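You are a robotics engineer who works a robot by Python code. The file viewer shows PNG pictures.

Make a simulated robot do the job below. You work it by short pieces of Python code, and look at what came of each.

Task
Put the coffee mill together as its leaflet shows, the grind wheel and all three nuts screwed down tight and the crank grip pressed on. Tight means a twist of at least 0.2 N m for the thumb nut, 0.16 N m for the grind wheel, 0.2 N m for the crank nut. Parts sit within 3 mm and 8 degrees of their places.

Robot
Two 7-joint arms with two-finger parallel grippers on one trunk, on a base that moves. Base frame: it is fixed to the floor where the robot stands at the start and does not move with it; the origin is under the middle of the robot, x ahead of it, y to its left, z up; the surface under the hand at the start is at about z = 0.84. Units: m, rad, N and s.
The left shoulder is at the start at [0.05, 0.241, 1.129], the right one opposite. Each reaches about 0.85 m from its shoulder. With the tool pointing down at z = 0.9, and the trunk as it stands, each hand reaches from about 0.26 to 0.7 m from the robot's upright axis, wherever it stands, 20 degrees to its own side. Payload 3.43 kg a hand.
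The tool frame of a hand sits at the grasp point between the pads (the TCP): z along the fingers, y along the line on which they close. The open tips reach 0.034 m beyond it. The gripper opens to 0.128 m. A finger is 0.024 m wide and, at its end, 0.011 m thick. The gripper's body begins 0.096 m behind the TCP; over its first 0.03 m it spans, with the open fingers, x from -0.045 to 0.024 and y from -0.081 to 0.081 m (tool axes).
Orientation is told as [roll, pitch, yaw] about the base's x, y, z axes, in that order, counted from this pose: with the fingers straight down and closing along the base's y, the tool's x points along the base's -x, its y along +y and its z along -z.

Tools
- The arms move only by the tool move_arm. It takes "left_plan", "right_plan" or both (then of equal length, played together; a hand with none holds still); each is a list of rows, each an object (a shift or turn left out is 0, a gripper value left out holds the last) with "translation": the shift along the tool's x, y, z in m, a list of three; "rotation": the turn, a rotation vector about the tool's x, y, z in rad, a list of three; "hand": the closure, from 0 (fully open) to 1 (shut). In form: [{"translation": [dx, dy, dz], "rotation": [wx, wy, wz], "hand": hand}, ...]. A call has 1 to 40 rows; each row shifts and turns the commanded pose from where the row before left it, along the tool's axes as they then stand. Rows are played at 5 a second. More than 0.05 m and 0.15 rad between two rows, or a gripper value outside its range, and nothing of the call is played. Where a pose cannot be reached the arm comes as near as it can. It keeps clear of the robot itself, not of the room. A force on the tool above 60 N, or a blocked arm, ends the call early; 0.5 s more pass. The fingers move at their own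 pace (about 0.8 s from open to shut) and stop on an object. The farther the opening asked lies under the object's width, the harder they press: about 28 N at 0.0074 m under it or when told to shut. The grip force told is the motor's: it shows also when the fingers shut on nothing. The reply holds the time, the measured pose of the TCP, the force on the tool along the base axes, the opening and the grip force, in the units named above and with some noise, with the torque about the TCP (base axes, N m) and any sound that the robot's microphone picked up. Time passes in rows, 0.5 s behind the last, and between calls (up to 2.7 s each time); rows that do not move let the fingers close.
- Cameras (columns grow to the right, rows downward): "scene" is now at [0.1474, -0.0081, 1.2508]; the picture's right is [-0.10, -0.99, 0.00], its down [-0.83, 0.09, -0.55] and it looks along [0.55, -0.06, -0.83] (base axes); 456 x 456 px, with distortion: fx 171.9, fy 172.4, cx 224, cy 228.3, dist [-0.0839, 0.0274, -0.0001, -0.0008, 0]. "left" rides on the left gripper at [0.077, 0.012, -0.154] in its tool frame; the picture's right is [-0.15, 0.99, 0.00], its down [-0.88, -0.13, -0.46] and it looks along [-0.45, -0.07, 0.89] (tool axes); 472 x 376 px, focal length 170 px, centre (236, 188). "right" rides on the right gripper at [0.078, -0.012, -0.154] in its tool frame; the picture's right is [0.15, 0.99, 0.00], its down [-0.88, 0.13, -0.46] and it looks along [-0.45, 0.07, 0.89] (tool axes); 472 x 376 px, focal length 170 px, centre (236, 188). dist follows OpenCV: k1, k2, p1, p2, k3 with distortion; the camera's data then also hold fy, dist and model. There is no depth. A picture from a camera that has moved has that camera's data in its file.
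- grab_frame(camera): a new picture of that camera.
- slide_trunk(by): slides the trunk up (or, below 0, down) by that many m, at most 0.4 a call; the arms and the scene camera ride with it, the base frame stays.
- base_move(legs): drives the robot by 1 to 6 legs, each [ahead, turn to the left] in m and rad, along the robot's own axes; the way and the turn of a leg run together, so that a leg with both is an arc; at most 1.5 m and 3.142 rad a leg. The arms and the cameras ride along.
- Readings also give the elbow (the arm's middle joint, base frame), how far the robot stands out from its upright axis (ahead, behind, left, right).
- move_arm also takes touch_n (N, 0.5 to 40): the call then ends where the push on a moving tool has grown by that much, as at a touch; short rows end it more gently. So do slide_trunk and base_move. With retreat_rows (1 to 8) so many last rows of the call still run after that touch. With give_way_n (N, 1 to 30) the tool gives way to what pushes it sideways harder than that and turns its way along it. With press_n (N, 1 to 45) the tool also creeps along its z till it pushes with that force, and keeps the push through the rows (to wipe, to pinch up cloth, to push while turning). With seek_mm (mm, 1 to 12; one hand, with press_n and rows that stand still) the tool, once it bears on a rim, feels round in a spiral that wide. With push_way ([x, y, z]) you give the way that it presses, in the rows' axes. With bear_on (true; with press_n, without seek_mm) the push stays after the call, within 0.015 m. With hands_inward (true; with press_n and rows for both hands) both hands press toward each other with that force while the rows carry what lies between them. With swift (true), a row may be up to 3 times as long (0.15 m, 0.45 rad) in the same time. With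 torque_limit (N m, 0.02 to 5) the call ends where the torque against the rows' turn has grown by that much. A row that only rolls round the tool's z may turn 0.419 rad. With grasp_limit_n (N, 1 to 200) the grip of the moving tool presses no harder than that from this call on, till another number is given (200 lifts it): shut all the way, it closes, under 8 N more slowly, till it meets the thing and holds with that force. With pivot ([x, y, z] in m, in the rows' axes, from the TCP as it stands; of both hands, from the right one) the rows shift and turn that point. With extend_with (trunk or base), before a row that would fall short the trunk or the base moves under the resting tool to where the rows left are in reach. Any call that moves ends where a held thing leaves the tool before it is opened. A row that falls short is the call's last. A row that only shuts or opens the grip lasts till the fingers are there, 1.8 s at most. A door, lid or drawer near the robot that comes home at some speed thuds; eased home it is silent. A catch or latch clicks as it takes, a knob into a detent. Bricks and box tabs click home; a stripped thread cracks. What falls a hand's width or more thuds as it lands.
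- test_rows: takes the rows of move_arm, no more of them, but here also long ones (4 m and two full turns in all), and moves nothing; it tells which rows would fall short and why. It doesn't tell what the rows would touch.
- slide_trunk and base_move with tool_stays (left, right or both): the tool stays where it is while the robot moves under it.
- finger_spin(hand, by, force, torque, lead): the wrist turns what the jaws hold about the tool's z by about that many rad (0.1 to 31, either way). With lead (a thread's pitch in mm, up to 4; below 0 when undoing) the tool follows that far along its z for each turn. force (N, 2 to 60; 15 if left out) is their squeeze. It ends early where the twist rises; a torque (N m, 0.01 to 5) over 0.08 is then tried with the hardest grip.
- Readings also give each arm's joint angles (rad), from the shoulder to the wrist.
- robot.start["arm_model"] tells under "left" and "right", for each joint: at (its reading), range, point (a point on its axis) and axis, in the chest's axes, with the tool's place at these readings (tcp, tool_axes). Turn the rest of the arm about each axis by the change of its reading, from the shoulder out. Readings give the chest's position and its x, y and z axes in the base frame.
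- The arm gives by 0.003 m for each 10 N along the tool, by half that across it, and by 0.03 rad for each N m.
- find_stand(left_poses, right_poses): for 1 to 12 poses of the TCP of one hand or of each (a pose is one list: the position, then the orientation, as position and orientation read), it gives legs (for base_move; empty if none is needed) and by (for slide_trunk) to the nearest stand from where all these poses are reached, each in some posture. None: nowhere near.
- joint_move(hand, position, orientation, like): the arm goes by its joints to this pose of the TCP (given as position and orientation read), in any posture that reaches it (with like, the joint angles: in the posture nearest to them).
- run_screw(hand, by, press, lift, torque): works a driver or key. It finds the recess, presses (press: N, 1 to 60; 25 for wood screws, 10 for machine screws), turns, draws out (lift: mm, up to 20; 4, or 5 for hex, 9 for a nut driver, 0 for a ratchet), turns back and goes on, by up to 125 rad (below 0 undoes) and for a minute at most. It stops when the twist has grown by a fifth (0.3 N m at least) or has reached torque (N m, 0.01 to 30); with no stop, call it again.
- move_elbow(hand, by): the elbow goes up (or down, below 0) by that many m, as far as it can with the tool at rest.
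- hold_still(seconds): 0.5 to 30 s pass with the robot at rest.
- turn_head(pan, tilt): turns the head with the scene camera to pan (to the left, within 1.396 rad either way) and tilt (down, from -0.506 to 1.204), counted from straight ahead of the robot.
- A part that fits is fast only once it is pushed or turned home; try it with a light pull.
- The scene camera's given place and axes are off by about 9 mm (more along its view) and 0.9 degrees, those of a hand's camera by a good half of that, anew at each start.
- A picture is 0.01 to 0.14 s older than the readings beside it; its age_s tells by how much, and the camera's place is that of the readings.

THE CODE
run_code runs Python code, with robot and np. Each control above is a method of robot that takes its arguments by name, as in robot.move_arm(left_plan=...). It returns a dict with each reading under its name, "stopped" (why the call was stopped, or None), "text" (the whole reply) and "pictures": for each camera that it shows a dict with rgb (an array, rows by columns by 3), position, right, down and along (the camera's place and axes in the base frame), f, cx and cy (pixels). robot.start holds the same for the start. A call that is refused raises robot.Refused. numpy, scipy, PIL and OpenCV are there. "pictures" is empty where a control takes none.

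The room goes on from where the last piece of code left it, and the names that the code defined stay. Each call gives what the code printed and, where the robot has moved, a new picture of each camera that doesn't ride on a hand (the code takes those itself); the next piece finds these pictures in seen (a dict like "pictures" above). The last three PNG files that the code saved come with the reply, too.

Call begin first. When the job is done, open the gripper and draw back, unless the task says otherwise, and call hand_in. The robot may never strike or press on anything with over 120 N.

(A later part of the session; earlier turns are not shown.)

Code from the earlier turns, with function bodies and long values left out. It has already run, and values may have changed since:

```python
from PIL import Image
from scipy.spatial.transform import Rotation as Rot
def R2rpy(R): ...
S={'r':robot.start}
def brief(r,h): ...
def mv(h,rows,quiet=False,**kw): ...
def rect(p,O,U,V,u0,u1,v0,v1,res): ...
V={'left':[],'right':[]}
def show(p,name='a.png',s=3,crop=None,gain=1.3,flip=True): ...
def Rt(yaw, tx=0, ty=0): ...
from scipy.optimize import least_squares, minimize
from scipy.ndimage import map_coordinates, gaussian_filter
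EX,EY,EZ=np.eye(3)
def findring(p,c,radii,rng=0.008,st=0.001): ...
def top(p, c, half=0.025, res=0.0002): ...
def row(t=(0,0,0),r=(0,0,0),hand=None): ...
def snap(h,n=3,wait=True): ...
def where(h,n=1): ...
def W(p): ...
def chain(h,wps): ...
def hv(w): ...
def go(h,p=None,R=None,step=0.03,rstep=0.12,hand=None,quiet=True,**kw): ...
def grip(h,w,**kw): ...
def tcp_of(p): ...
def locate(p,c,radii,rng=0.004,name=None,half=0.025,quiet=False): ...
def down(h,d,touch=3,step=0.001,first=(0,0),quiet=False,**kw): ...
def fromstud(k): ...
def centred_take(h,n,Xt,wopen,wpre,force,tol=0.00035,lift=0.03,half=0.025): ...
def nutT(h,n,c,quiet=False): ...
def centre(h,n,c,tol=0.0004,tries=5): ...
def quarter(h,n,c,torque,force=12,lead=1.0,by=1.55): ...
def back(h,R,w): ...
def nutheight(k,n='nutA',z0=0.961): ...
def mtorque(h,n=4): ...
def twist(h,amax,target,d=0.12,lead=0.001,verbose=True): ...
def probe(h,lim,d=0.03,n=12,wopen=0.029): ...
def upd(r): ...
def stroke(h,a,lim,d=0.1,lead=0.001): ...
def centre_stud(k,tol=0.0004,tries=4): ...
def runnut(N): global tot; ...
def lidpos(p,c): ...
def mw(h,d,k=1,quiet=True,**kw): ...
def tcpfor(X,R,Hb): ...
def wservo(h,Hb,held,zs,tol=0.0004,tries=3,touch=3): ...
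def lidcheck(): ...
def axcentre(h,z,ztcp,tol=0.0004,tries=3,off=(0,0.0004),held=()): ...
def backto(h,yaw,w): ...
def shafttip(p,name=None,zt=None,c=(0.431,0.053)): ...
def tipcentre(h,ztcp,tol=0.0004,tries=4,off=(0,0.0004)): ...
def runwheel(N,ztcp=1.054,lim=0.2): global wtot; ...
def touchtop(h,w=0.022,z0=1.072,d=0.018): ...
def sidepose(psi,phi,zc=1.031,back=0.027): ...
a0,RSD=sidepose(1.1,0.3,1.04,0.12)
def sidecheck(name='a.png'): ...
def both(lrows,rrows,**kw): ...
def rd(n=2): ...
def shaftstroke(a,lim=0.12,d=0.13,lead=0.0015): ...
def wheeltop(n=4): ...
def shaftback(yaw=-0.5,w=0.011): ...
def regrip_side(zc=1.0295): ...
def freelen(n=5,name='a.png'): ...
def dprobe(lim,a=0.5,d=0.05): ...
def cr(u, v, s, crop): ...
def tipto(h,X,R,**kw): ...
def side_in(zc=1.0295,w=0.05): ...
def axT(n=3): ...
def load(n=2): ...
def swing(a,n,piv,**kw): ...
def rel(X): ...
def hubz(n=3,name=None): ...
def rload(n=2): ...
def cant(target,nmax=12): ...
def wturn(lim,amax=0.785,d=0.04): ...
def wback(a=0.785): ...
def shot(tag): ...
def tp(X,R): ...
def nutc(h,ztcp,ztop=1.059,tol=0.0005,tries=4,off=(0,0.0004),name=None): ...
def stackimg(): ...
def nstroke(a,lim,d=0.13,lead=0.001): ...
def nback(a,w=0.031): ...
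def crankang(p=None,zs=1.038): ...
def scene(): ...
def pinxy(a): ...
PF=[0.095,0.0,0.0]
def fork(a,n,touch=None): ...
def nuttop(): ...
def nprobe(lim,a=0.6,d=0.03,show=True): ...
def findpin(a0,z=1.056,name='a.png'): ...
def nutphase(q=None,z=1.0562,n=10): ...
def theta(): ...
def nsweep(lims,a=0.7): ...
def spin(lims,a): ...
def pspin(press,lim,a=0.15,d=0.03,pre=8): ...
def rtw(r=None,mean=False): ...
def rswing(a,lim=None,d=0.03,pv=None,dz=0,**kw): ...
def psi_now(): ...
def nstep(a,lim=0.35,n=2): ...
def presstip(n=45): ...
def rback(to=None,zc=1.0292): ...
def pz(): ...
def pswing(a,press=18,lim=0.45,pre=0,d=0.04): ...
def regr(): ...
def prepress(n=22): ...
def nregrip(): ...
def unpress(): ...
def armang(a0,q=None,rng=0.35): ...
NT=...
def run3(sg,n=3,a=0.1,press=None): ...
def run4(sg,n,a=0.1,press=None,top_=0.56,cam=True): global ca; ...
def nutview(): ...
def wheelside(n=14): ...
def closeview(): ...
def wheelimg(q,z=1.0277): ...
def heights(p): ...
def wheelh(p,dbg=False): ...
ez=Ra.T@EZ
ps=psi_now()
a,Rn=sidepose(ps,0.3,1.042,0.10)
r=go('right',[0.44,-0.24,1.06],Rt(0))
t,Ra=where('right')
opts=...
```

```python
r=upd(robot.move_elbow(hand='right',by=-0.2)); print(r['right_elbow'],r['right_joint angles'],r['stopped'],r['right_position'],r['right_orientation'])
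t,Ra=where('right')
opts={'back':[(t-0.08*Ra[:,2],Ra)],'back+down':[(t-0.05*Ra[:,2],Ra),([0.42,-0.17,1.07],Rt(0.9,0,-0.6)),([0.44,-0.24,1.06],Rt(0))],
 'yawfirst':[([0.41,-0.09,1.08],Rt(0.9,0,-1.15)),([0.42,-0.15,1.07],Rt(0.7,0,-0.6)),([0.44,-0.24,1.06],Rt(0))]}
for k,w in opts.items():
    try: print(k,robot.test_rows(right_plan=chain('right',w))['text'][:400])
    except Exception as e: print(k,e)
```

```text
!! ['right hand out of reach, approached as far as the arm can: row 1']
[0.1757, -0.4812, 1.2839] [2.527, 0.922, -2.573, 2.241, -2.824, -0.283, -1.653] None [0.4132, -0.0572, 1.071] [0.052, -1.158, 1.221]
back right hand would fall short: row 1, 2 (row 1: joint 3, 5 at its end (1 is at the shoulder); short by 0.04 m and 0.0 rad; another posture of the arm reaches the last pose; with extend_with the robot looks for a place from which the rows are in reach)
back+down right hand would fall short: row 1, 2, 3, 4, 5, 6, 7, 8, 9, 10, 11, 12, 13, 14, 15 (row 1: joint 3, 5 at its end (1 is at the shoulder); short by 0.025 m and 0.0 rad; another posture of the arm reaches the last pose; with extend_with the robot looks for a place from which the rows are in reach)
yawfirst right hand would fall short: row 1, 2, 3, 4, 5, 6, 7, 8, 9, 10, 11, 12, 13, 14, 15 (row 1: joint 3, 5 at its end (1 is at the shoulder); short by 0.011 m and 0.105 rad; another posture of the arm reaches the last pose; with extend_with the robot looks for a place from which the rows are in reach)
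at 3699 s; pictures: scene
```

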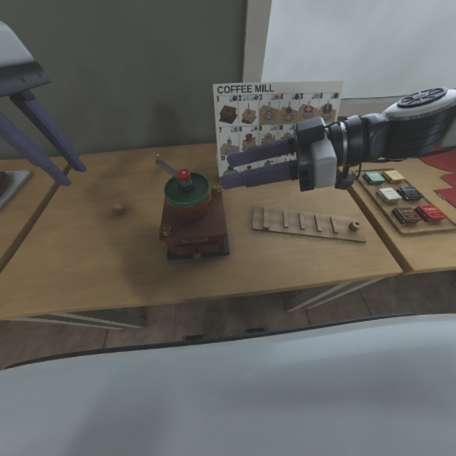

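```python
AM=robot.start['arm_model']['right']; print(AM['range'])
def fk(q,h='right'):
    A=robot.start['arm_model'][h]; Rm=np.eye(3); tm=np.zeros(3); pts=[]
    for i in range(7):
        p=np.array(A['point'][i]); a=np.array(A['axis'][i]); Ri=Rot.from_rotvec(a*(q[i]-A['at'][i])).as_matrix()
        pts.append(Rm@p+tm); tm=Rm@(p-Ri@p)+tm; Rm=Rm@Ri
    C=np.array(S['r']['chest axes']).T; c=np.array(S['r']['chest position'])
    TA=np.array(A['tool_axes'])
    return c+C@(Rm@np.array(A['tcp'])+tm), C@Rm@TA.T, [c+C@p for p in pts]
q0=np.array(S['r']['right_joint angles']); p,R,pts=fk(q0); print(p,R2rpy(R),S['r']['right_position'],S['r']['right_orientation'])
c=[(np.linalg.norm(v['tcp']-[0.44,-0.24,1.08])+0.2*np.linalg.norm(v['R']-Rt(0)),i) for i,v in enumerate(V['right']) if 'q' in v]
for d,i in sorted(c)[:4]: print(i,V['right'][i]['tcp'],R2rpy(V['right'][i]['R']),V['right'][i]['q'])
for dq in ([0,0,0,0,0,0.6,0],[0,0,0.3,0,0.3,0.6,0],[0,0.2,0,0,0,0.6,0],[0,0.2,0.3,0,0.4,0.7,0],[-0.3,0.2,0.3,0,0.4,0.7,0]):
    print(dq,[np.round(fk(q0+np.array(dq)*s)[0],3) for s in (0.5,1)],R2rpy(fk(q0+np.array(dq))[1]))
```

```text
[[-1.15192, 2.96706], [-0.40143, 2.56563], [-2.56563, 2.56563], [0.03491, 2.51327], [-2.86234, 2.86234], [-2.00713, 2.00713], [-3.00197, 3.00197]]
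[ 0.4113 -0.0579  1.0711] [ 0.0536 -1.1568  1.2183] [0.4132, -0.0572, 1.071] [0.052, -1.158, 1.221]
502 [ 0.5856 -0.25    0.9858] [ 0.    -0.004 -0.003] [1.805, 0.55, -1.695, 1.093, -1.395, 1.66, -2.599]
350 [ 0.5226 -0.1506  0.9513] [-0.004  0.001 -0.001] [1.691, 0.518, -1.562, 1.442, -1.477, 1.656, -2.215]
132 [ 0.4548 -0.1708  0.9595] [ 0.002 -0.001 -0.207] [1.843, 0.695, -1.728, 1.78, -1.363, 1.545, -1.869]
52 [ 0.3125 -0.2979  0.9386] [-0.004  0.001 -0.001] [1.939, 1.346, -1.789, 2.353, -1.414, 1.618, -2.14]
[0, 0, 0, 0, 0, 0.6, 0] [array([ 0.474, -0.09 ,  1.069]), array([ 0.526, -0.138,  1.075])] [-0.5205 -1.1096  1.1918]
[0, 0, 0.3, 0, 0.3, 0.6, 0] [array([ 0.466, -0.057,  1.127]), array([ 0.502, -0.073,  1.18 ])] [-0.1306 -1.3305  0.8773]
[0, 0.2, 0, 0, 0, 0.6, 0] [array([ 0.482, -0.11 ,  1.08 ]), array([ 0.535, -0.185,  1.088])] [-0.3002 -1.2506  0.8719]
[0, 0.2, 0.3, 0, 0.4, 0.7, 0] [array([ 0.485, -0.089,  1.139]), array([ 0.528, -0.155,  1.189])] [ 0.734  -1.3138 -0.1908]
[-0.3, 0.2, 0.3, 0, 0.4, 0.7, 0] [array([ 0.481, -0.089,  1.074]), array([ 0.523, -0.155,  1.045])] [ 0.6274 -1.0164 -0.0917]
at 3699 s; pictures: none, as the robot has not moved
```

```python
def ik(p,R,q1,h='right'):
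    q1=np.array(q1,float); lo,hi=np.array(robot.start['arm_model'][h]['range']).T
    def f(q):
        a,b,_=fk(q,h); return np.r_[(a-p)*10,Rot.from_matrix(b@R.T).as_rotvec()*2,(q-q1)*0.02]
    return least_squares(f,np.clip(q1,lo+0.02,hi-0.02),bounds=(lo,hi)).x
for tgt in ([0.42,-0.27,1.10],[0.38,-0.27,1.12]):
    q1=ik(np.array(tgt),Rt(0),[2.1,1.0,-1.9,2.0,-1.5,1.5,-2.0]); print(tgt,np.round(q1,2))
    for s in np.linspace(0,1,9):
        p,R,pts=fk(q0+(q1-q0)*s); print('  %.2f'%s,'tips',np.round(p+0.034*R[:,2],3),'cam',np.round(p+R@[0.078,-0.012,-0.154],3),'elbow',np.round(pts[3],3))
```

```text
[0.42, -0.27, 1.1] [ 2.21  0.91 -1.76  1.74 -1.13  1.82 -2.29]
  0.00 tips [ 0.42  -0.028  1.057] cam [ 0.371 -0.226  1.061] elbow [ 0.176 -0.481  1.284]
  0.12 tips [ 0.507 -0.051  1.093] cam [ 0.402 -0.225  1.083] elbow [ 0.182 -0.48   1.28 ]
  0.25 tips [ 0.572 -0.094  1.114] cam [ 0.422 -0.232  1.103] elbow [ 0.188 -0.479  1.277]
  0.38 tips [ 0.61  -0.147  1.117] cam [ 0.43  -0.242  1.12 ] elbow [ 0.193 -0.478  1.274]
  0.50 tips [ 0.619 -0.198  1.104] cam [ 0.425 -0.251  1.137] elbow [ 0.198 -0.477  1.27 ]
  0.62 tips [ 0.598 -0.236  1.082] cam [ 0.41  -0.258  1.156] elbow [ 0.203 -0.476  1.266]
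  0.75 tips [ 0.554 -0.258  1.063] cam [ 0.388 -0.263  1.181] elbow [ 0.207 -0.475  1.262]
  0.88 tips [ 0.491 -0.266  1.055] cam [ 0.363 -0.269  1.214] elbow [ 0.212 -0.475  1.258]
  1.00 tips [ 0.42  -0.27   1.066] cam [ 0.342 -0.282  1.254] elbow [ 0.216 -0.474  1.253]
[0.38, -0.27, 1.12] [ 2.29  0.97 -1.73  1.85 -1.05  1.87 -2.22]
  0.00 tips [ 0.42  -0.028  1.057] cam [ 0.371 -0.226  1.061] elbow [ 0.176 -0.481  1.284]
  0.12 tips [ 0.503 -0.049  1.097] cam [ 0.397 -0.223  1.086] elbow [ 0.18  -0.481  1.28 ]
  0.25 tips [ 0.564 -0.092  1.12 ] cam [ 0.413 -0.228  1.108] elbow [ 0.183 -0.482  1.277]
  0.38 tips [ 0.597 -0.143  1.125] cam [ 0.416 -0.236  1.127] elbow [ 0.186 -0.482  1.274]
  0.50 tips [ 0.6   -0.191  1.113] cam [ 0.406 -0.244  1.146] elbow [ 0.188 -0.483  1.271]
  0.62 tips [ 0.574 -0.227  1.093] cam [ 0.386 -0.251  1.168] elbow [ 0.19  -0.483  1.267]
  0.75 tips [ 0.524 -0.249  1.076] cam [ 0.359 -0.257  1.195] elbow [ 0.192 -0.484  1.264]
  0.88 tips [ 0.456 -0.26   1.072] cam [ 0.329 -0.266  1.231] elbow [ 0.194 -0.485  1.26 ]
  1.00 tips [ 0.38  -0.27   1.086] cam [ 0.302 -0.282  1.274] elbow [ 0.195 -0.486  1.257]
at 3699 s; pictures: none, as the robot has not moved
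```

```python
qm=q0+np.array([0,0.28,0.25,0.05,0.55,0.75,0])
for s in np.linspace(0,1,5):
    p,R,pts=fk(q0+(qm-q0)*s); print('  %.2f'%s,'tips',np.round(p+0.034*R[:,2],3),'cam',np.round(p+R@[0.078,-0.012,-0.154],3),'elbow',np.round(pts[3],3))
p,R,_=fk(qm)
r=upd(robot.joint_move(hand='right',position=[float(x) for x in p],orientation=[float(x) for x in R2rpy(R)],like=[float(x) for x in qm])); brief(r,'right'); print(r['right_joint angles'],r['right_elbow'])
w=[([0.44,-0.25,1.10],Rt(0))]
print(robot.test_rows(right_plan=chain('right',w))['text'][:400])
```

```text
0.00 tips [ 0.42  -0.028  1.057] cam [ 0.371 -0.226  1.061] elbow [ 0.176 -0.481  1.284]
  0.25 tips [ 0.466 -0.045  1.092] cam [ 0.374 -0.226  1.077] elbow [ 0.166 -0.494  1.271]
  0.50 tips [ 0.504 -0.075  1.118] cam [ 0.374 -0.23   1.092] elbow [ 0.156 -0.505  1.257]
  0.75 tips [ 0.53  -0.115  1.132] cam [ 0.37  -0.238  1.104] elbow [ 0.145 -0.516  1.243]
  1.00 tips [ 0.544 -0.16   1.134] cam [ 0.362 -0.248  1.115] elbow [ 0.133 -0.525  1.228]
right t 3700.9 p [0.5172, -0.1762, 1.1427] o [0.876, -1.101, -0.395] F [0.5, -0.4, -0.4] T [0.02, 0.03, 0.02] w 0.0563 g 0.0 stop None
[2.485, 1.216, -2.267, 2.29, -2.246, 0.485, -1.689] [0.1327, -0.5255, 1.222]
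every row is in reach
at 3701 s; pictures: scene
```

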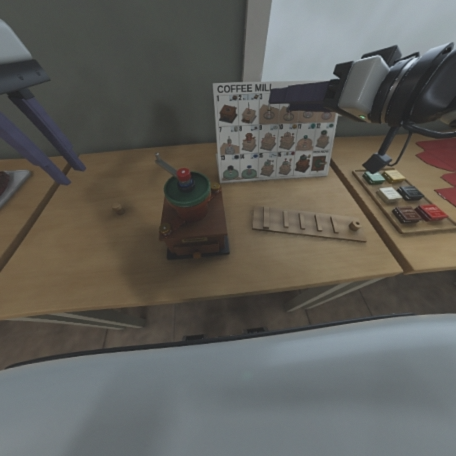

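```python
r=go('right',[0.44,-0.25,1.10],Rt(0),hand=hv(0.032)); print(r['right_joint angles'],r['right_elbow'])
w=[([0.491,-0.05,1.12],Rt(-0.7)),([0.491,-0.007,1.12],Rt(-0.7)),([0.491,-0.007,0.984],Rt(-0.7))]
print(robot.test_rows(right_plan=chain('right',w))['text'][:300])
go('right',[0.491,-0.05,1.12],Rt(-0.7)); go('right',[0.491,-0.007,1.12],Rt(-0.7)); go('right',[0.491,-0.007,1.015],Rt(-0.7),step=0.02,touch_n=5)
p=snap('right',3); X,Xt=locate(p,[0.491,-0.007,0.958],[0.0125],rng=0.005,name='a.png'); show(p,'c.png',2)
```

```text
[2.471, 0.74, -2.166, 1.663, -0.944, 1.609, -2.407] [0.2079, -0.4402, 1.3152]
every row is in reach
world [ 0.4911 -0.0075  0.958 ] tool(mm) [-0.33 -0.21 55.62] score 1.12
at 3711 s; pictures: scene, a.png, c.png
```

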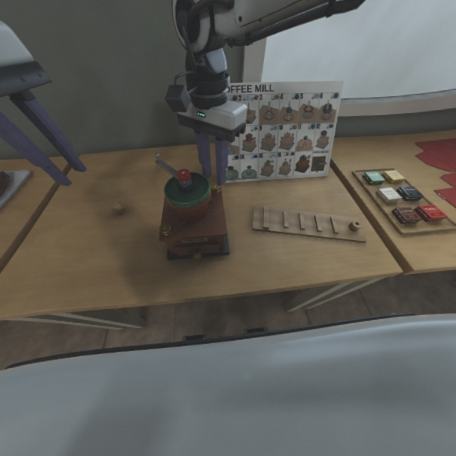

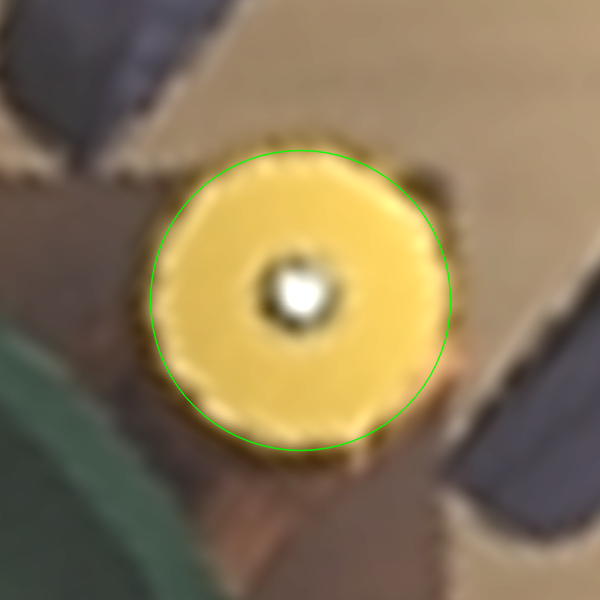

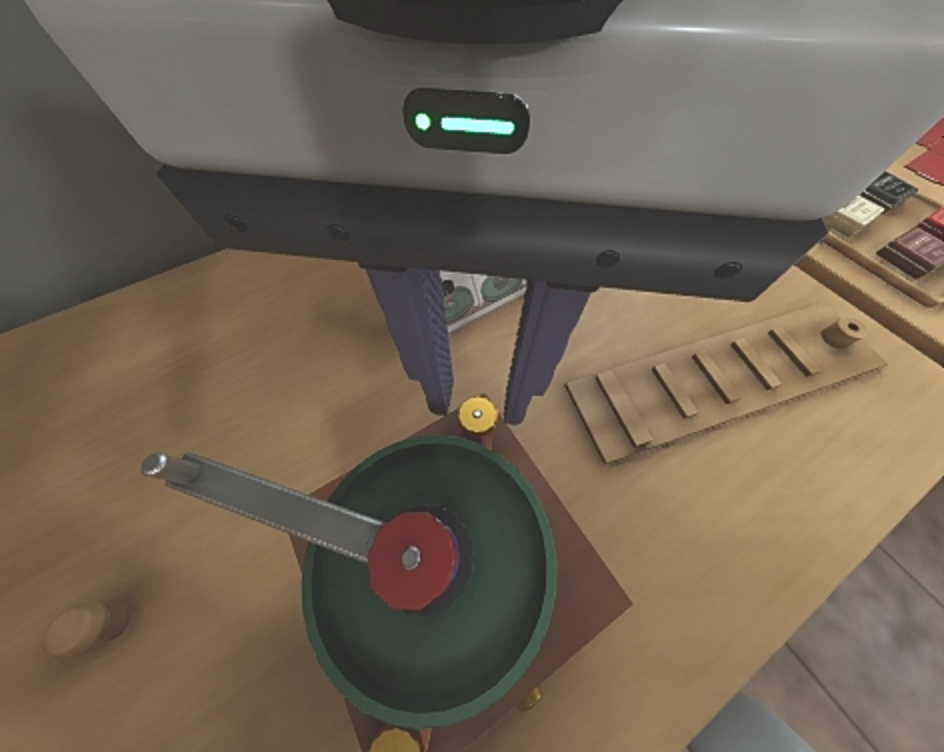

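```python
t,_=where('right'); r,t=down('right',t[2]-0.9835,3,0.003)
p,X,Xt=centre('right','nutB',[0.491,-0.007,0.958],tol=0.0006,tries=3)
r=probe('right',0.2,d=0.03,n=14,wopen=0.031)
grip('right',0.031,quiet=True); mv('right',[row()]*2,quiet=True); grip('right',0.0,quiet=True); print(np.round(rd(2)[6:],2))
for k in range(5):
    r=upd(robot.move_arm(right_plan=[row(r=[0,0,0.015])]*4,torque_limit=0.7))
    print('  yaw',r['right_orientation'][2],'Tz',r['right_torque'][2],'F',r['right_contact_force'],'w',r['right_width'],r['stopped'])
    if r['right_torque'][2]>0.385 or r['stopped']: break
grip('right',0.031,quiet=True); mv('right',[row()]*2,quiet=True)
p=snap('right',3); X,Xt=locate(p,[0.491,-0.007,0.958],[0.0125],rng=0.005); show(p,'c.png',2)
```

```text
down: tcp [ 0.4909 -0.0077  0.9846] F [0.4, -0.1, 0.0] T [0.0, -0.02, 0.0] w 0.0321 free []
centred: world [ 0.491  -0.0078  0.958 ] tool [ 0.5224  0.4394 26.2274]
limit 0.2 start twist 0.007 w 0.025 -> 0.0231 turned 0.298 end T -0.1 rest -0.040 ['stopped in row 12 (right hand): the torque grew by the amount asked; the commanded pose is now the measured one']
[ 0.12  0.02 -0.06  0.02 -0.02 -0.  ]
  yaw -1.047 Tz 0.22 F [-0.3, 0.5, 0.8] w 0.0235 None
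  yaw -1.102 Tz 0.32 F [-0.2, 0.2, 0.1] w 0.0235 None
  yaw -1.173 Tz 0.1 F [0.9, -0.4, -2.1] w 0.0235 None
  yaw -1.224 Tz 0.27 F [-2.0, 1.3, -1.6] w 0.0235 None
  yaw -1.285 Tz 0.34 F [-0.8, 0.0, -0.1] w 0.0235 None
world [ 0.4911 -0.0077  0.958 ] tool(mm) [ 0.09  0.6  26.73] score 1.15
at 3734 s; pictures: scene, c.png
```

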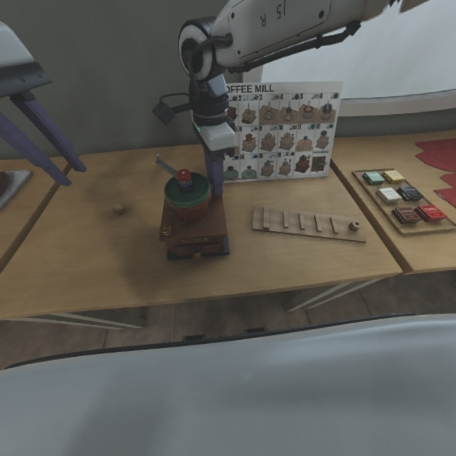

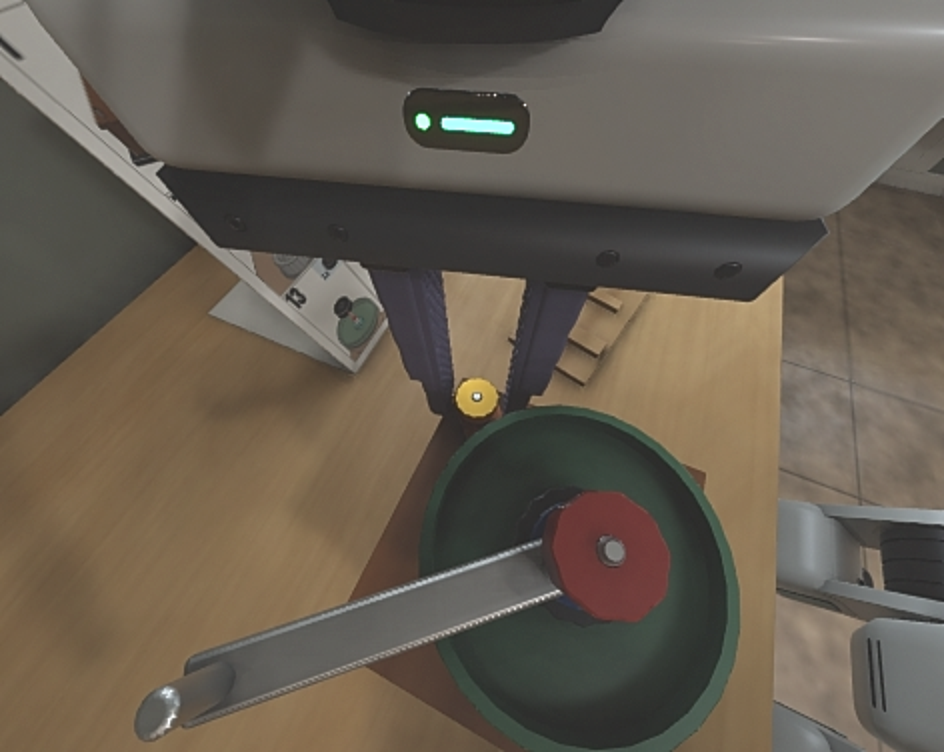

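```python
def tphase(h,c,z=0.958,name=None):
    q=snap(h,6); w=W(q); X,sc=findring(w,np.r_[c,z],[0.0125],rng=0.002); res=0.00008
    im=top(w,X,0.016,res).astype(float); ye=(im[...,0]+im[...,1])/2-im[...,2]; ye=ye/ (im.mean(2)+60)+im.mean(2)/400
    an=np.linspace(0,2*np.pi,240,endpoint=False); rr=np.arange(0.0105,0.0142,0.0001); Rr=[]
    for a in an:
        v=map_coordinates(im[...,0],[(0.016-rr*np.cos(a))/res,(0.016-rr*np.sin(a))/res],order=1); v=(v-v[-4:].mean())/(v[:4].mean()-v[-4:].mean()+1e-9); Rr.append(rr[0]+np.clip(v,0,1.2).sum()*0.0001)
    cs={n:(np.array(Rr)*np.exp(1j*n*an)).mean() for n in (8,10,12,14,16)}
    print('   ',{n:(round(float(np.angle(c_)/n),3),round(float(abs(c_)*2000),2)) for n,c_ in cs.items()})
    return np.clip(im,0,255).astype(np.uint8)
i0=tphase('right',[0.491,-0.0077])
grip('right',0.0,quiet=True); print(np.round(rd(2)[6:],2),S['r']['right_width'])
for k in range(7):
    r=upd(robot.move_arm(right_plan=[row(r=[0,0,0.015])]*4,torque_limit=0.7))
    print('  yaw',r['right_orientation'][2],'Tz',r['right_torque'][2],'F',r['right_contact_force'],'w',r['right_width'],r['stopped'])
    if r['right_torque'][2]>0.385 or r['stopped'] or r['right_width']>0.0243: break
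grip('right',0.031,quiet=True); mv('right',[row()]*2,quiet=True)
i1=tphase('right',[0.491,-0.0077]); Image.fromarray(np.hstack([i0,i1])).save('a.png')
```

```text
{8: (-0.376, 0.04), 10: (-0.204, 0.01), 12: (-0.124, 0.04), 14: (0.024, 0.25), 16: (0.07, 0.04)}
[ 0.32 -0.02  0.14 -0.   -0.    0.02] 0.0234
  yaw -1.344 Tz 0.34 F [0.3, -1.4, 0.0] w 0.0234 None
  yaw -1.4 Tz 0.36 F [-0.3, -3.6, -0.1] w 0.0235 None
  yaw -1.465 Tz 0.28 F [3.1, -1.7, 0.4] w 0.0235 None
  yaw -1.524 Tz 0.35 F [-0.1, -2.6, 1.2] w 0.0235 None
  yaw -1.582 Tz 0.32 F [3.1, -2.4, -1.1] w 0.0235 None
  yaw -1.64 Tz 0.39 F [0.4, -3.1, 0.3] w 0.0235 None
    {8: (-0.377, 0.06), 10: (-0.116, 0.05), 12: (-0.131, 0.05), 14: (0.141, 0.21), 16: (0.193, 0.02)}
at 3745 s; pictures: scene, a.png
```

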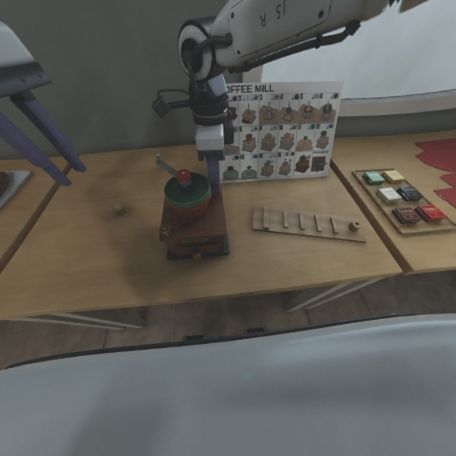

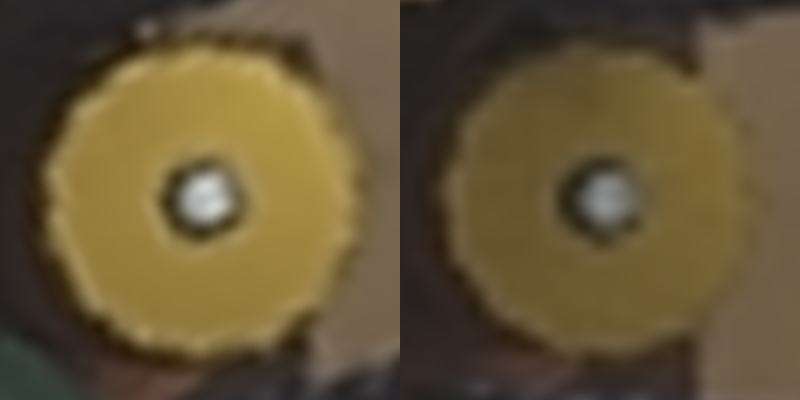

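```python
from PIL import ImageDraw
def unroll(p):
    w=W(p); t,Ra=tcp_of(p); cam=w['position']; c=np.array([0.4320,0.0533]); d=c-cam[:2]; d/=np.linalg.norm(d); U=np.array([d[1],-d[0],0])
    im=rect(w,np.r_[c,0],U,EZ,-0.022,0.022,1.047,1.050,0.0001).astype(float); red=((im[...,0]-im[...,1])/(im.sum(2)+30)).mean(0)
    xs=np.where(red>red.max()*0.4)[0]; c=c+U[:2]*((xs.min()+xs.max())/2*0.0001-0.022)
    ps=np.arctan2(d[1],d[0]); an=np.linspace(-0.4,2.9,825); zz=np.linspace(1.053,1.045,24); r_=0.0123
    P=np.stack([c[0]-r_*np.cos(an)[None]+0*zz[:,None],c[1]-r_*np.sin(an)[None]+0*zz[:,None],zz[:,None]+0*an[None]],-1)
    dd=P.reshape(-1,3)-cam; u=w['cx']+w['f']*(dd@w['right'])/(dd@w['along']); v=w['cy']+w['f']*(dd@w['down'])/(dd@w['along'])
    im=np.stack([map_coordinates(w['rgb'][...,k].astype(float),[v,u],order=3) for k in range(3)],-1).reshape(len(zz),len(an),3)
    g=im.mean((0,2)); g=g-gaussian_filter(g,30); g=np.clip(128+g*9,0,255); g[np.abs(an-ps)>1.05]=0
    return np.tile(g[None],(34,1)),ps
rows_=[];labs=[]
for i in list(range(544,550))+list(range(553,574)):
    g,ps=unroll(V['right'][i]); rows_+= [g,np.zeros((2,825))]; labs.append('%d %.2f'%(i,ps))
im=Image.fromarray(np.vstack(rows_).astype(np.uint8)).convert('RGB'); dr=ImageDraw.Draw(im)
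for k,l in enumerate(labs): dr.text((760,k*36+10),l,fill=(255,255,0))
im.save('a.png')
t,_=where('right'); go('right',[t[0],t[1],1.12],None,step=0.015)
```

```text
at 3747 s; pictures: scene, a.png
```

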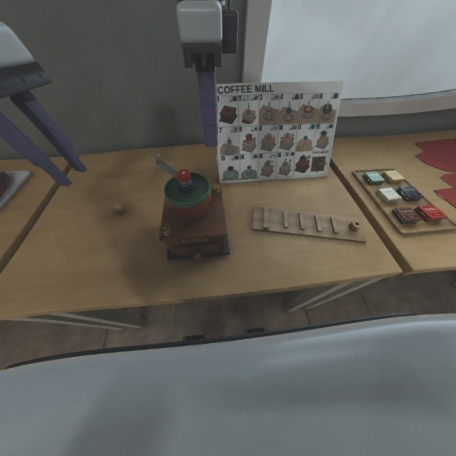

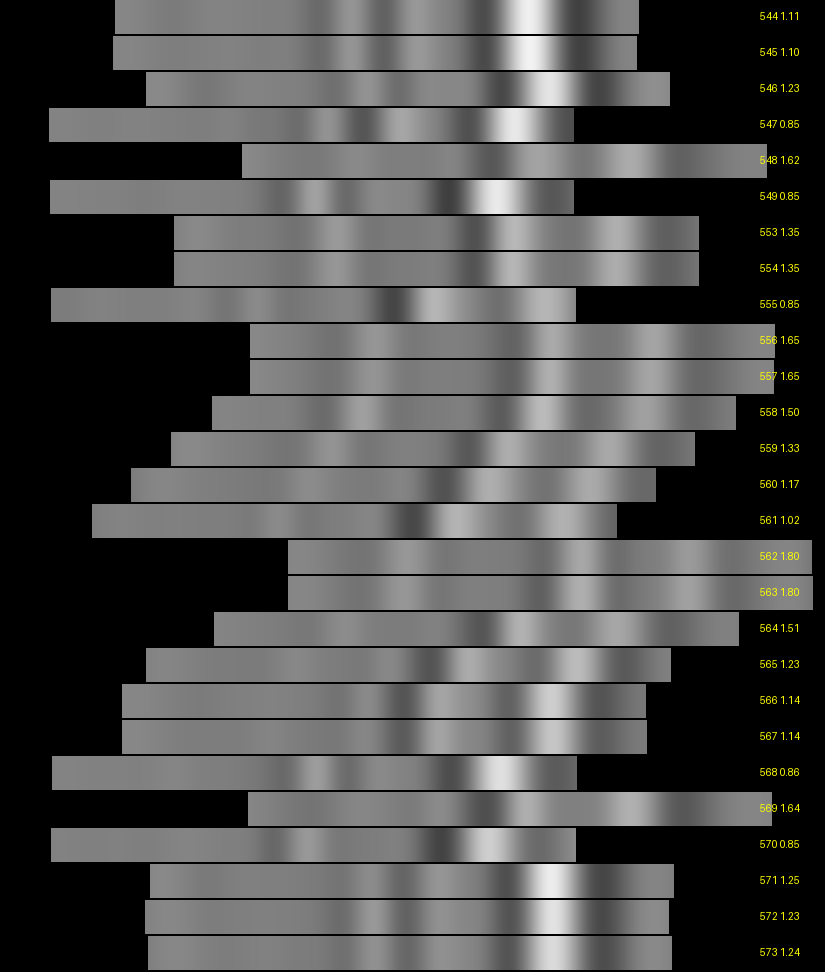

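```python
go('right',[0.491,-0.0075,1.11],Rt(-1.64+0.898+0.1)); go('right',[0.491,-0.0075,1.0],None,step=0.02,touch_n=5)
p,X,Xt=centre('right','nutB',[0.491,-0.0077,0.958],tol=0.0006,tries=3)
t,_=where('right'); r,t=down('right',t[2]-0.9830,3,0.003)
p,X,Xt=centre('right','nutB',[0.491,-0.0077,0.958],tol=0.0005,tries=3)
i0=tphase('right',[0.491,-0.0077])
grip('right',0.0,quiet=True); print(np.round(rd(2)[6:],2),S['r']['right_width'])
def tsteps(h,n,top_=0.43,a=0.08,wmax=0.0245):
    for k in range(n):
        r=upd(robot.move_arm(**{h+'_plan':[row(r=[0,0,a/4])]*4},torque_limit=0.75))
        print('  yaw',r[h+'_orientation'][2],'Tz',r[h+'_torque'][2],'F',r[h+'_contact_force'],'w',r[h+'_width'],r['stopped'])
        if r[h+'_torque'][2]>top_ or r['stopped'] or (k>2 and r[h+'_width']>wmax): break
tsteps('right',12)
grip('right',0.031,quiet=True); mv('right',[row()]*2,quiet=True)
i1=tphase('right',[0.491,-0.0077]); Image.fromarray(np.hstack([i0,i1])).save('a.png')
```

```text
centred: world [ 0.4919 -0.0076  0.958 ] tool [ 0.2517 -0.186  41.6827]
down: tcp [ 0.4901 -0.0074  0.983 ] F [-0.5, 0.0, -0.1] T [-0.04, 0.0, 0.0] w 0.0302 free []
centred: world [ 0.4922 -0.0077  0.958 ] tool [ 0.2858 -0.0221 26.2114]
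    {8: (-0.127, 0.04), 10: (0.131, 0.03), 12: (-0.165, 0.02), 14: (0.148, 0.21), 16: (-0.119, 0.02)}
[-0.64 -0.76  0.06 -0.    0.02 -0.  ] 0.0243
  yaw -0.722 Tz -0.12 F [0.0, -3.5, 2.1] w 0.0237 None
  yaw -0.792 Tz 0.23 F [-1.0, -2.1, 2.5] w 0.0235 None
  yaw -0.872 Tz 0.36 F [-0.6, -2.3, 1.5] w 0.0236 None
  yaw -0.941 Tz 0.47 F [-1.2, -2.5, 3.0] w 0.0236 None
    {8: (0.315, 0.03), 10: (-0.272, 0.05), 12: (0.232, 0.05), 14: (0.068, 0.23), 16: (-0.025, 0.09)}
at 3767 s; pictures: scene, a.png
```

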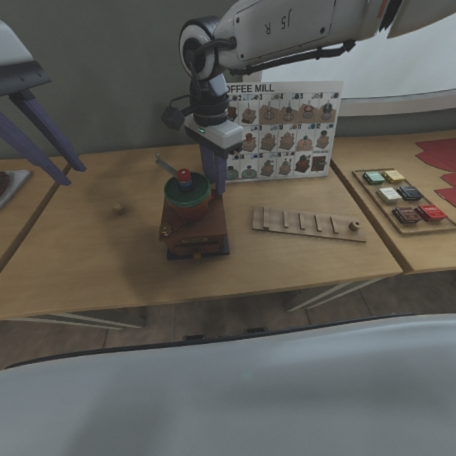

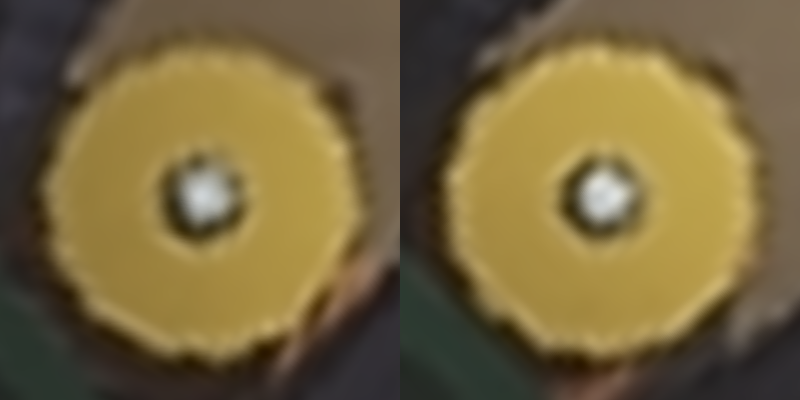

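```python
t,_=where('right'); go('right',[t[0],t[1],1.12],None,step=0.015)
go('right',[0.47,-0.12,1.12],Rt(-0.4)); r=go('right',[0.44,-0.25,1.06],Rt(0)); print(r['right_joint angles'],r['right_elbow'])
r=upd(robot.move_elbow(hand='right',by=-0.1)); print(r['right_joint angles'],r['right_elbow'])
w=[([0.42,-0.15,1.07],Rt(0.9,0,-0.6)),sidepose(1.1,0.3,1.040,0.10),sidepose(1.1,0.3,1.040,0.065),sidepose(1.1,0.3,1.036,0.023)]
print(robot.test_rows(right_plan=chain('right',w))['text'][:300])
r=go('right',[0.42,-0.15,1.07],Rt(0.9,0,-0.6),hand=hv(0.056)); print(r['right_joint angles'],r['right_elbow'])
a,_=sidepose(1.1,0.3,1.040,0.10); r=go('right',a,RSD,step=0.02); print(r['right_joint angles'],r['right_elbow'])
show(snap('right',2),'c.png',2)
```

```text
[2.279, 0.827, -2.0, 1.738, -1.094, 1.62, -2.316] [0.2277, -0.4562, 1.2699]
[1.737, 0.852, -1.265, 1.738, -1.374, 1.974, -2.19] [0.2652, -0.4611, 1.177]
every row is in reach
[1.55, 1.052, -1.049, 2.187, -1.436, 1.401, -2.875] [0.2202, -0.5044, 1.1394]
[1.127, 1.112, -1.058, 2.48, -2.005, 0.565, -2.73] [0.1918, -0.508, 1.0752]
at 3779 s; pictures: scene, c.png
```

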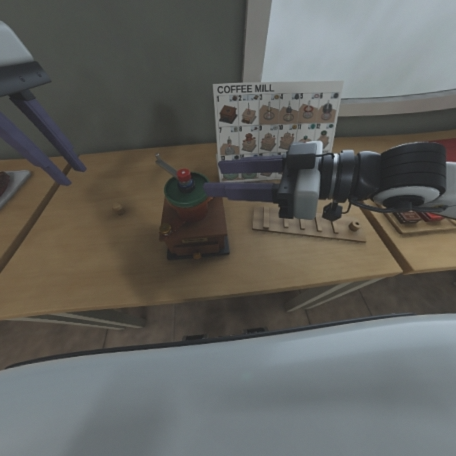

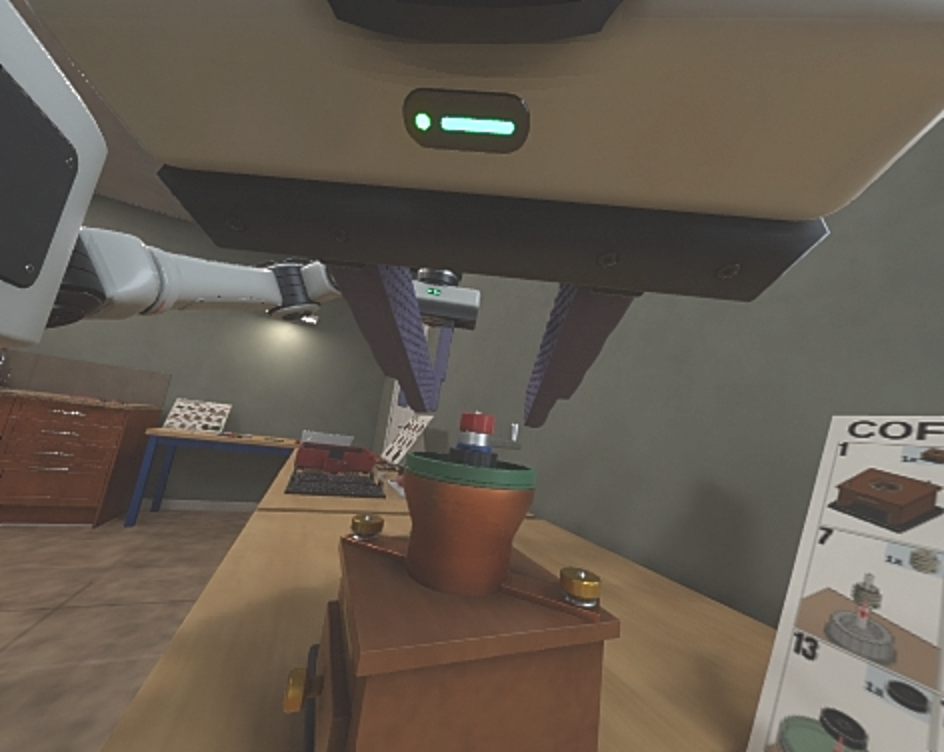

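```python
a,_=sidepose(1.1,0.3,1.040,0.065); go('right',a,RSD,step=0.01,touch_n=4)
a,_=sidepose(1.1,0.3,1.036,0.0235); r=go('right',a,RSD,step=0.006,touch_n=4)
rback(1.21,1.0315)
r,tu=rswing(psi_now()-1.48,0.15); print(r['right_joint angles'],r['right_elbow'])
grip('right',0.046,quiet=True)
go('left',[0.43,0.15,1.13],Rt(2.0)); go('left',[0.432,0.054,1.115],Rt(2.5),hand=hv(0.031),step=0.02)
p,X=nutc('left',1.104,ztop=1.0562,off=(0,0)); AXR=X[:2].copy(); print('AXR',AXR)
presstip(45)
rback(psi_now(),1.0315)
ca,s_=armang(0.98,rng=0.25); print('crank %.3f'%ca,'rel %.3f'%(ca-psi_now())); show(V['left'][-1],'c.png',2)
```

```text
regrip psi 1.205 pivot [ 431.6   53.6 1030.6] w 0.0355 RF [0.1, -0.4, -0.2] Tz 0.0 LF [-0.5, -0.2, 0.1]
psi 1.205->1.292 lim 0.15 STOP twist 0.038 (Tz -0.03) RF [1.6, -4.3, 0.5] w 0.0343 | LF [-0.7, 0.3, -0.2] LTz 0.01 Lz 1.1003
[1.597, 0.869, -1.724, 2.176, -1.747, 0.176, -3.032] [0.2673, -0.4646, 1.1432]
  nut err [0.17 0.14 0.24] world [ 432.6   53.3 1056.2] tcp [ 432.7   53.6 1104.2]
AXR [0.4326 0.0533]
  nut err [0.47 0.1  0.19] world [ 432.9   53.2 1057. ] tcp [ 432.7   53.6 1104.2]
tips at 1.0583 STOP
LF [-1.0, 2.2, 44.2] [0.4331, 0.051, 1.092]
   regrip psi 1.288 pivot [ 432.5   52.4 1030.6] w 0.0348 RF [2.0, 0.9, -0.2] Tz 0.05 LF [-1.2, 1.4, 45.5]
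crank 0.732 rel -0.554
at 3818 s; pictures: scene, c.png
```

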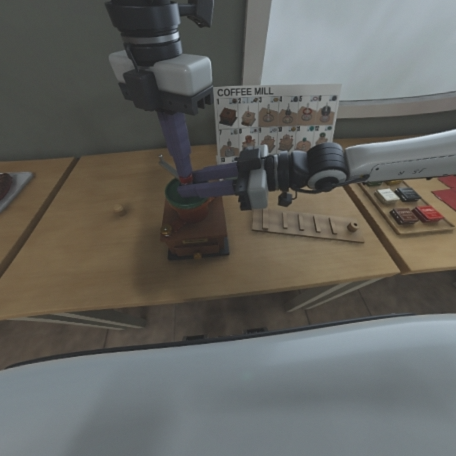

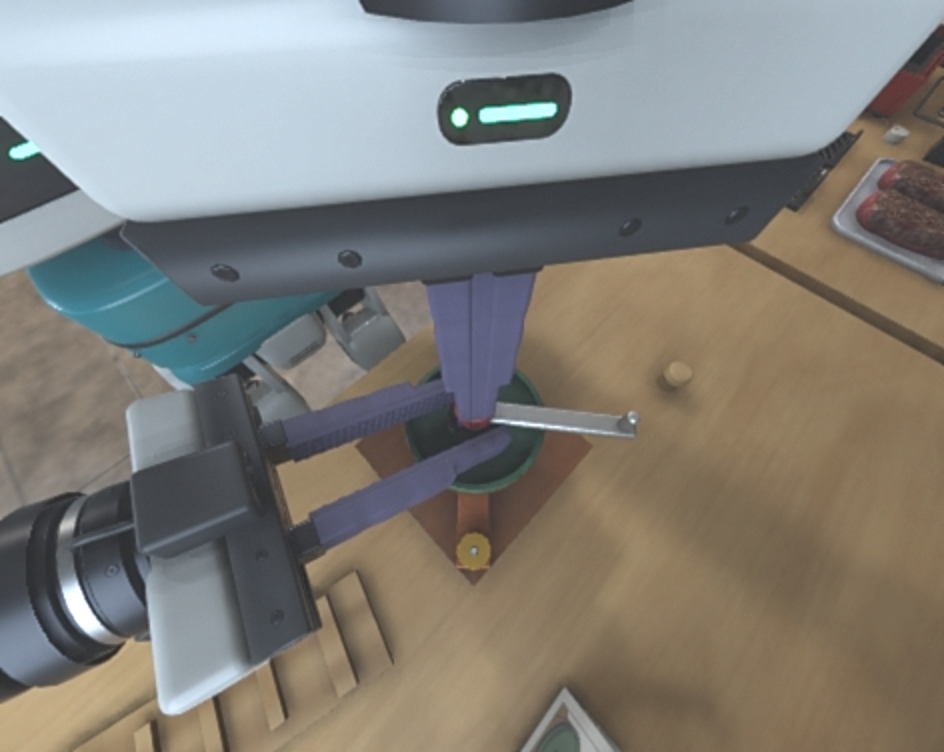

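```python
grip('right',0.048,quiet=True); print(S['r']['right_joint angles'],S['r']['right_elbow'])
r=upd(robot.move_elbow(hand='right',by=-0.07)); print(r['right_joint angles'],r['right_elbow'],r['left_contact_force'],r['right_contact_force'])
rback(1.335,1.0315); print(S['r']['right_joint angles'],S['r']['right_elbow'])
m=prepress(20)
ca,s_=armang(0.73,rng=0.2); print('crank %.3f'%ca,'rel %.3f'%(ca-psi_now()))
for k in range(4):
    r,tu=rswing(0.07,0.7,d=0.024); ca,s_=armang(ca-0.05,rng=0.2); print('      crank %.3f'%ca,'rel %.3f'%(ca-psi_now()),round(s_,2),r['right_elbow'],r['right_joint angles'][5:])
    if r['stopped']: break
```

```text
[1.806, 0.84, -1.967, 2.166, -1.796, 0.024, -2.913] [0.2661, -0.4574, 1.1823]
   !! ['right hand out of reach, approached as far as the arm can: row 1']
[1.808, 0.84, -1.967, 2.166, -1.796, 0.024, -2.913] [0.2679, -0.455, 1.183] [0.0, 2.3, 46.0] [-0.7, 0.9, 0.3]
   regrip psi 1.328 pivot [ 433.1   53.3 1031.9] w 0.0339 RF [-1.4, -0.6, 0.5] Tz 0.0 LF [-0.1, 0.5, 45.0]
[1.976, 0.773, -2.164, 2.128, -2.089, -0.134, -2.562] [0.268, -0.4476, 1.2209]
   base: Tz -0.110 twist -0.160 RF [-2.9 -3.  19.9] LF [ 0.3  1.7 44.3] pz 1.0324
crank 0.664 rel -0.664
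psi 1.329->1.262 lim 0.7 free twist 0.142 (Tz 0.14) RF [-1.1, -3.7, 18.7] w 0.0343 | LF [-0.9, 2.9, 44.2] LTz -0.01 Lz 1.0919
      crank 0.668 rel -0.593 0.27 [0.2654, -0.4679, 1.1548] [0.096, -2.658]
psi 1.261->1.201 lim 0.7 free twist 0.283 (Tz 0.29) RF [-0.9, -1.5, 17.7] w 0.0343 | LF [-1.0, 1.4, 43.5] LTz -0.03 Lz 1.0919
      crank 0.658 rel -0.542 0.27 [0.2592, -0.4689, 1.1221] [0.248, -2.498]
psi 1.200->1.126 lim 0.7 free twist 0.291 (Tz 0.27) RF [-0.4, -2.6, 18.5] w 0.0344 | LF [-0.4, 1.9, 43.9] LTz -0.02 Lz 1.0919
      crank 0.656 rel -0.468 0.27 [0.2615, -0.4663, 1.0957] [0.405, -2.372]
psi 1.124->1.060 lim 0.7 free twist 0.271 (Tz 0.26) RF [-0.1, -1.1, 16.1] w 0.0343 | LF [-0.9, 1.7, 44.3] LTz -0.11 Lz 1.0919
      crank 0.608 rel -0.456 0.27 [0.2589, -0.4599, 1.076] [0.529, -2.281]
at 3835 s; pictures: scene
```

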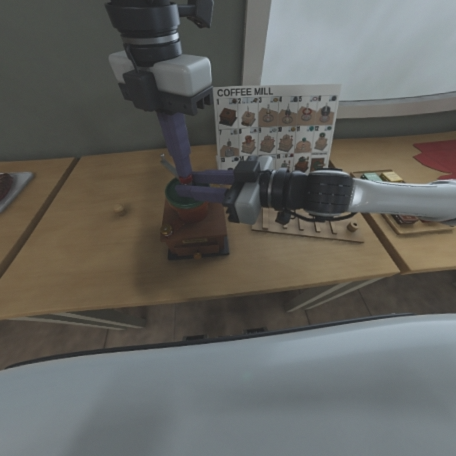

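```python
unpress()
mw('left',[0,0,0.034],8); m=rd(1); print(np.round(m,1),S['r']['left_position'])
unpress()
r,tu=rswing(psi_now()-1.17,0.25)
rback(psi_now(),1.0300); print(S['r']['right_joint angles'],S['r']['right_elbow'])
grip('left',0.031,quiet=True)
go('left',[0.432,0.053,1.10],Rt(2.2),step=0.01)
p,X=nutc('left',1.0830,ztop=1.0562)
def flats(h='left'):
    """find the yaw at which the jaws lie on the flats (8 of them)"""
    ws=[]
    for k in range(2):
        r=grip(h,0.0,quiet=True); ws.append((r[h+'_orientation'][2],r[h+'_width'])); grip(h,0.031,quiet=True); mv(h,[row()],quiet=True)
        if ws[-1][1]<0.0243: print('   flats',ws); return
        mv(h,[row(r=[0,0,0.1])],quiet=True)
    print('   flats',ws); return ws
ws=flats()
ca,s_=armang(0.72,rng=0.3); print(ca)
```

```text
right unloaded [-1.6  0.9  0.1] pz 1.0325
[ 0.1 -0.1 -0.1  0.  -0.   0.1 -3.8  0.2  3.1  0.   0.1  0.1] [0.4338, 0.0544, 1.1004]
   right unloaded [-4.3 -0.1  0. ] pz 1.0318
psi 1.051->1.174 lim 0.25 free twist 0.017 (Tz 0.13) RF [-5.6, -1.2, -0.1] w 0.0343 | LF [0.0, 0.6, 0.2] LTz -0.03 Lz 1.1003
   regrip psi 1.173 pivot [ 432.2   51.7 1030.7] w 0.0345 RF [-0.4, -0.7, 0.3] Tz 0.02 LF [0.0, -0.5, -0.1]
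[1.461, 0.885, -1.576, 2.267, -2.318, 0.34, -2.489] [0.261, -0.4653, 1.1147]
  nut err [-0.07  0.03  0.39] world [ 434.1   53.4 1056.2] tcp [ 434.5   53.7 1083.4]
   flats [(2.198, 0.0259), (2.096, 0.0254)]
0.7239082378149867
at 3865 s; pictures: scene
```

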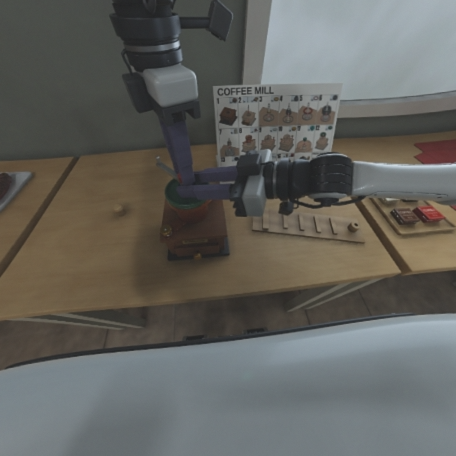

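```python
mv('left',[row(r=[0,0,0.1])],quiet=True); p,X=nutc('left',1.0830,ztop=1.0562)
r=grip('left',0.0,quiet=True); print(r['left_orientation'],r['left_width'],r['left_contact_force'])
def run5(sg,n,a=0.1,press=None,top_=0.6,wmax=0.0251):
    global ca,NT
    for k in range(n):
        kw={} if press is None else dict(press_n=press); y0=S['r']['left_orientation'][2]
        r=upd(robot.move_arm(left_plan=[row(r=[0,0,sg*a/4])]*4,torque_limit=0.95,**kw))
        NT+=(y0-r['left_orientation'][2]+np.pi)%(2*np.pi)-np.pi
        q=snap('left',1,wait=False); c_,s_=armang(ca,q,rng=0.25)
        if s_>0.12: ca=c_
        print('   NT %.2f yaw %.2f'%(NT,r['left_orientation'][2]%(2*np.pi)),'L',r['left_torque'][2],'R %.2f'%-rtw(r),'Fz',r['left_contact_force'][2],r['right_contact_force'][2],'w',r['left_width'],r['right_width'],'z',r['left_position'][2],'crank %.3f (%.2f)'%(c_,s_),'STOP' if r['stopped'] else '')
        if r['stopped'] or abs(r['left_torque'][2])>top_ or r['left_width']>wmax: break
NT=0; run5(-1,14)
```

```text
nut err [-0.43  0.48  0.58] world [ 433.5   53.1 1056.2] tcp [ 434.5   53.  1083.6]
[0.003, 0.002, 1.896] 0.0244 [-0.6, -0.1, 0.4]
   NT -0.09 yaw 1.99 L -0.28 R -0.29 Fz 0.4 1.2 w 0.0244 0.0345 z 1.0836 crank 0.784 (0.25) 
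   NT -0.19 yaw 2.09 L -0.32 R -0.29 Fz 0.5 0.3 w 0.025 0.0345 z 1.0836 crank 0.832 (0.27) 
   NT -0.29 yaw 2.18 L -0.38 R -0.36 Fz -0.6 1.6 w 0.0253 0.0345 z 1.0835 crank 0.858 (0.27)
at 3873 s; pictures: scene
```

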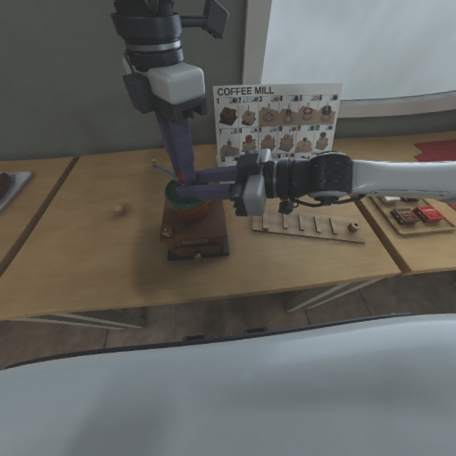

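```python
grip('left',0.031,quiet=True); mv('left',[row()]*2,quiet=True); mw('left',[0,0,0.03],3)
rback(psi_now(),1.0300)
AX=np.array([0.4328,0.0530]); AXR=AX.copy()
a=findpin(0.86,name='b.png'); ca=a
def forkto(a):
    go('left',np.r_[pinxy(a),1.10],Rt(a),hand=hv(0.016),step=0.01); r,t=down('left',0.021,3,0.002,quiet=True); return r
forkto(a)
def fsteps(n,a=0.07):
    global ca
    for k in range(n):
        y0=S['r']['left_orientation'][2]
        r=upd(robot.move_arm(left_plan=[row(r=[0,0,-a/4])]*4,pivot=PF)); y=r['left_orientation'][2]; tan=np.array([-np.sin(y),np.cos(y),0])
        q=snap('left',3,wait=False); ca,s_=armang(ca+a*0.7,q,rng=0.2); ph=nutphase(q)
        print('  fork %.2f'%y,'lever %.2f'%(-0.095*np.array(r['left_contact_force'])@tan),'R %.2f'%rtw(r),'w',r['right_width'],'crank %.3f'%ca,'nut-crank %.3f (%.2f)'%((ph[0]-ca)%(np.pi/5),ph[1]),'psi %.3f'%psi_now())
        if r['right_width']>0.0356 or abs(rtw(r))>0.68: break
fsteps(9); show(V['left'][-1],'c.png',2)
```

```text
regrip psi 1.178 pivot [ 431.5   51.5 1031.5] w 0.0344 RF [0.6, 0.3, 0.6] Tz -0.03 LF [-0.2, 0.3, 1.1]
crank at 0.904 0.23607265820365683
  fork 0.97 lever 0.41 R 0.37 w 0.0344 crank 0.923 nut-crank 0.259 (0.29) psi 1.193
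  fork 1.05 lever 0.55 R 0.53 w 0.0344 crank 0.970 nut-crank 0.310 (0.40) psi 1.195
  fork 1.11 lever 0.57 R 0.65 w 0.0344 crank 1.047 nut-crank 0.269 (0.17) psi 1.196
  fork 1.18 lever 0.62 R 0.68 w 0.0344 crank 1.120 nut-crank 0.231 (0.35) psi 1.200
at 3892 s; pictures: scene, b.png, c.png
```

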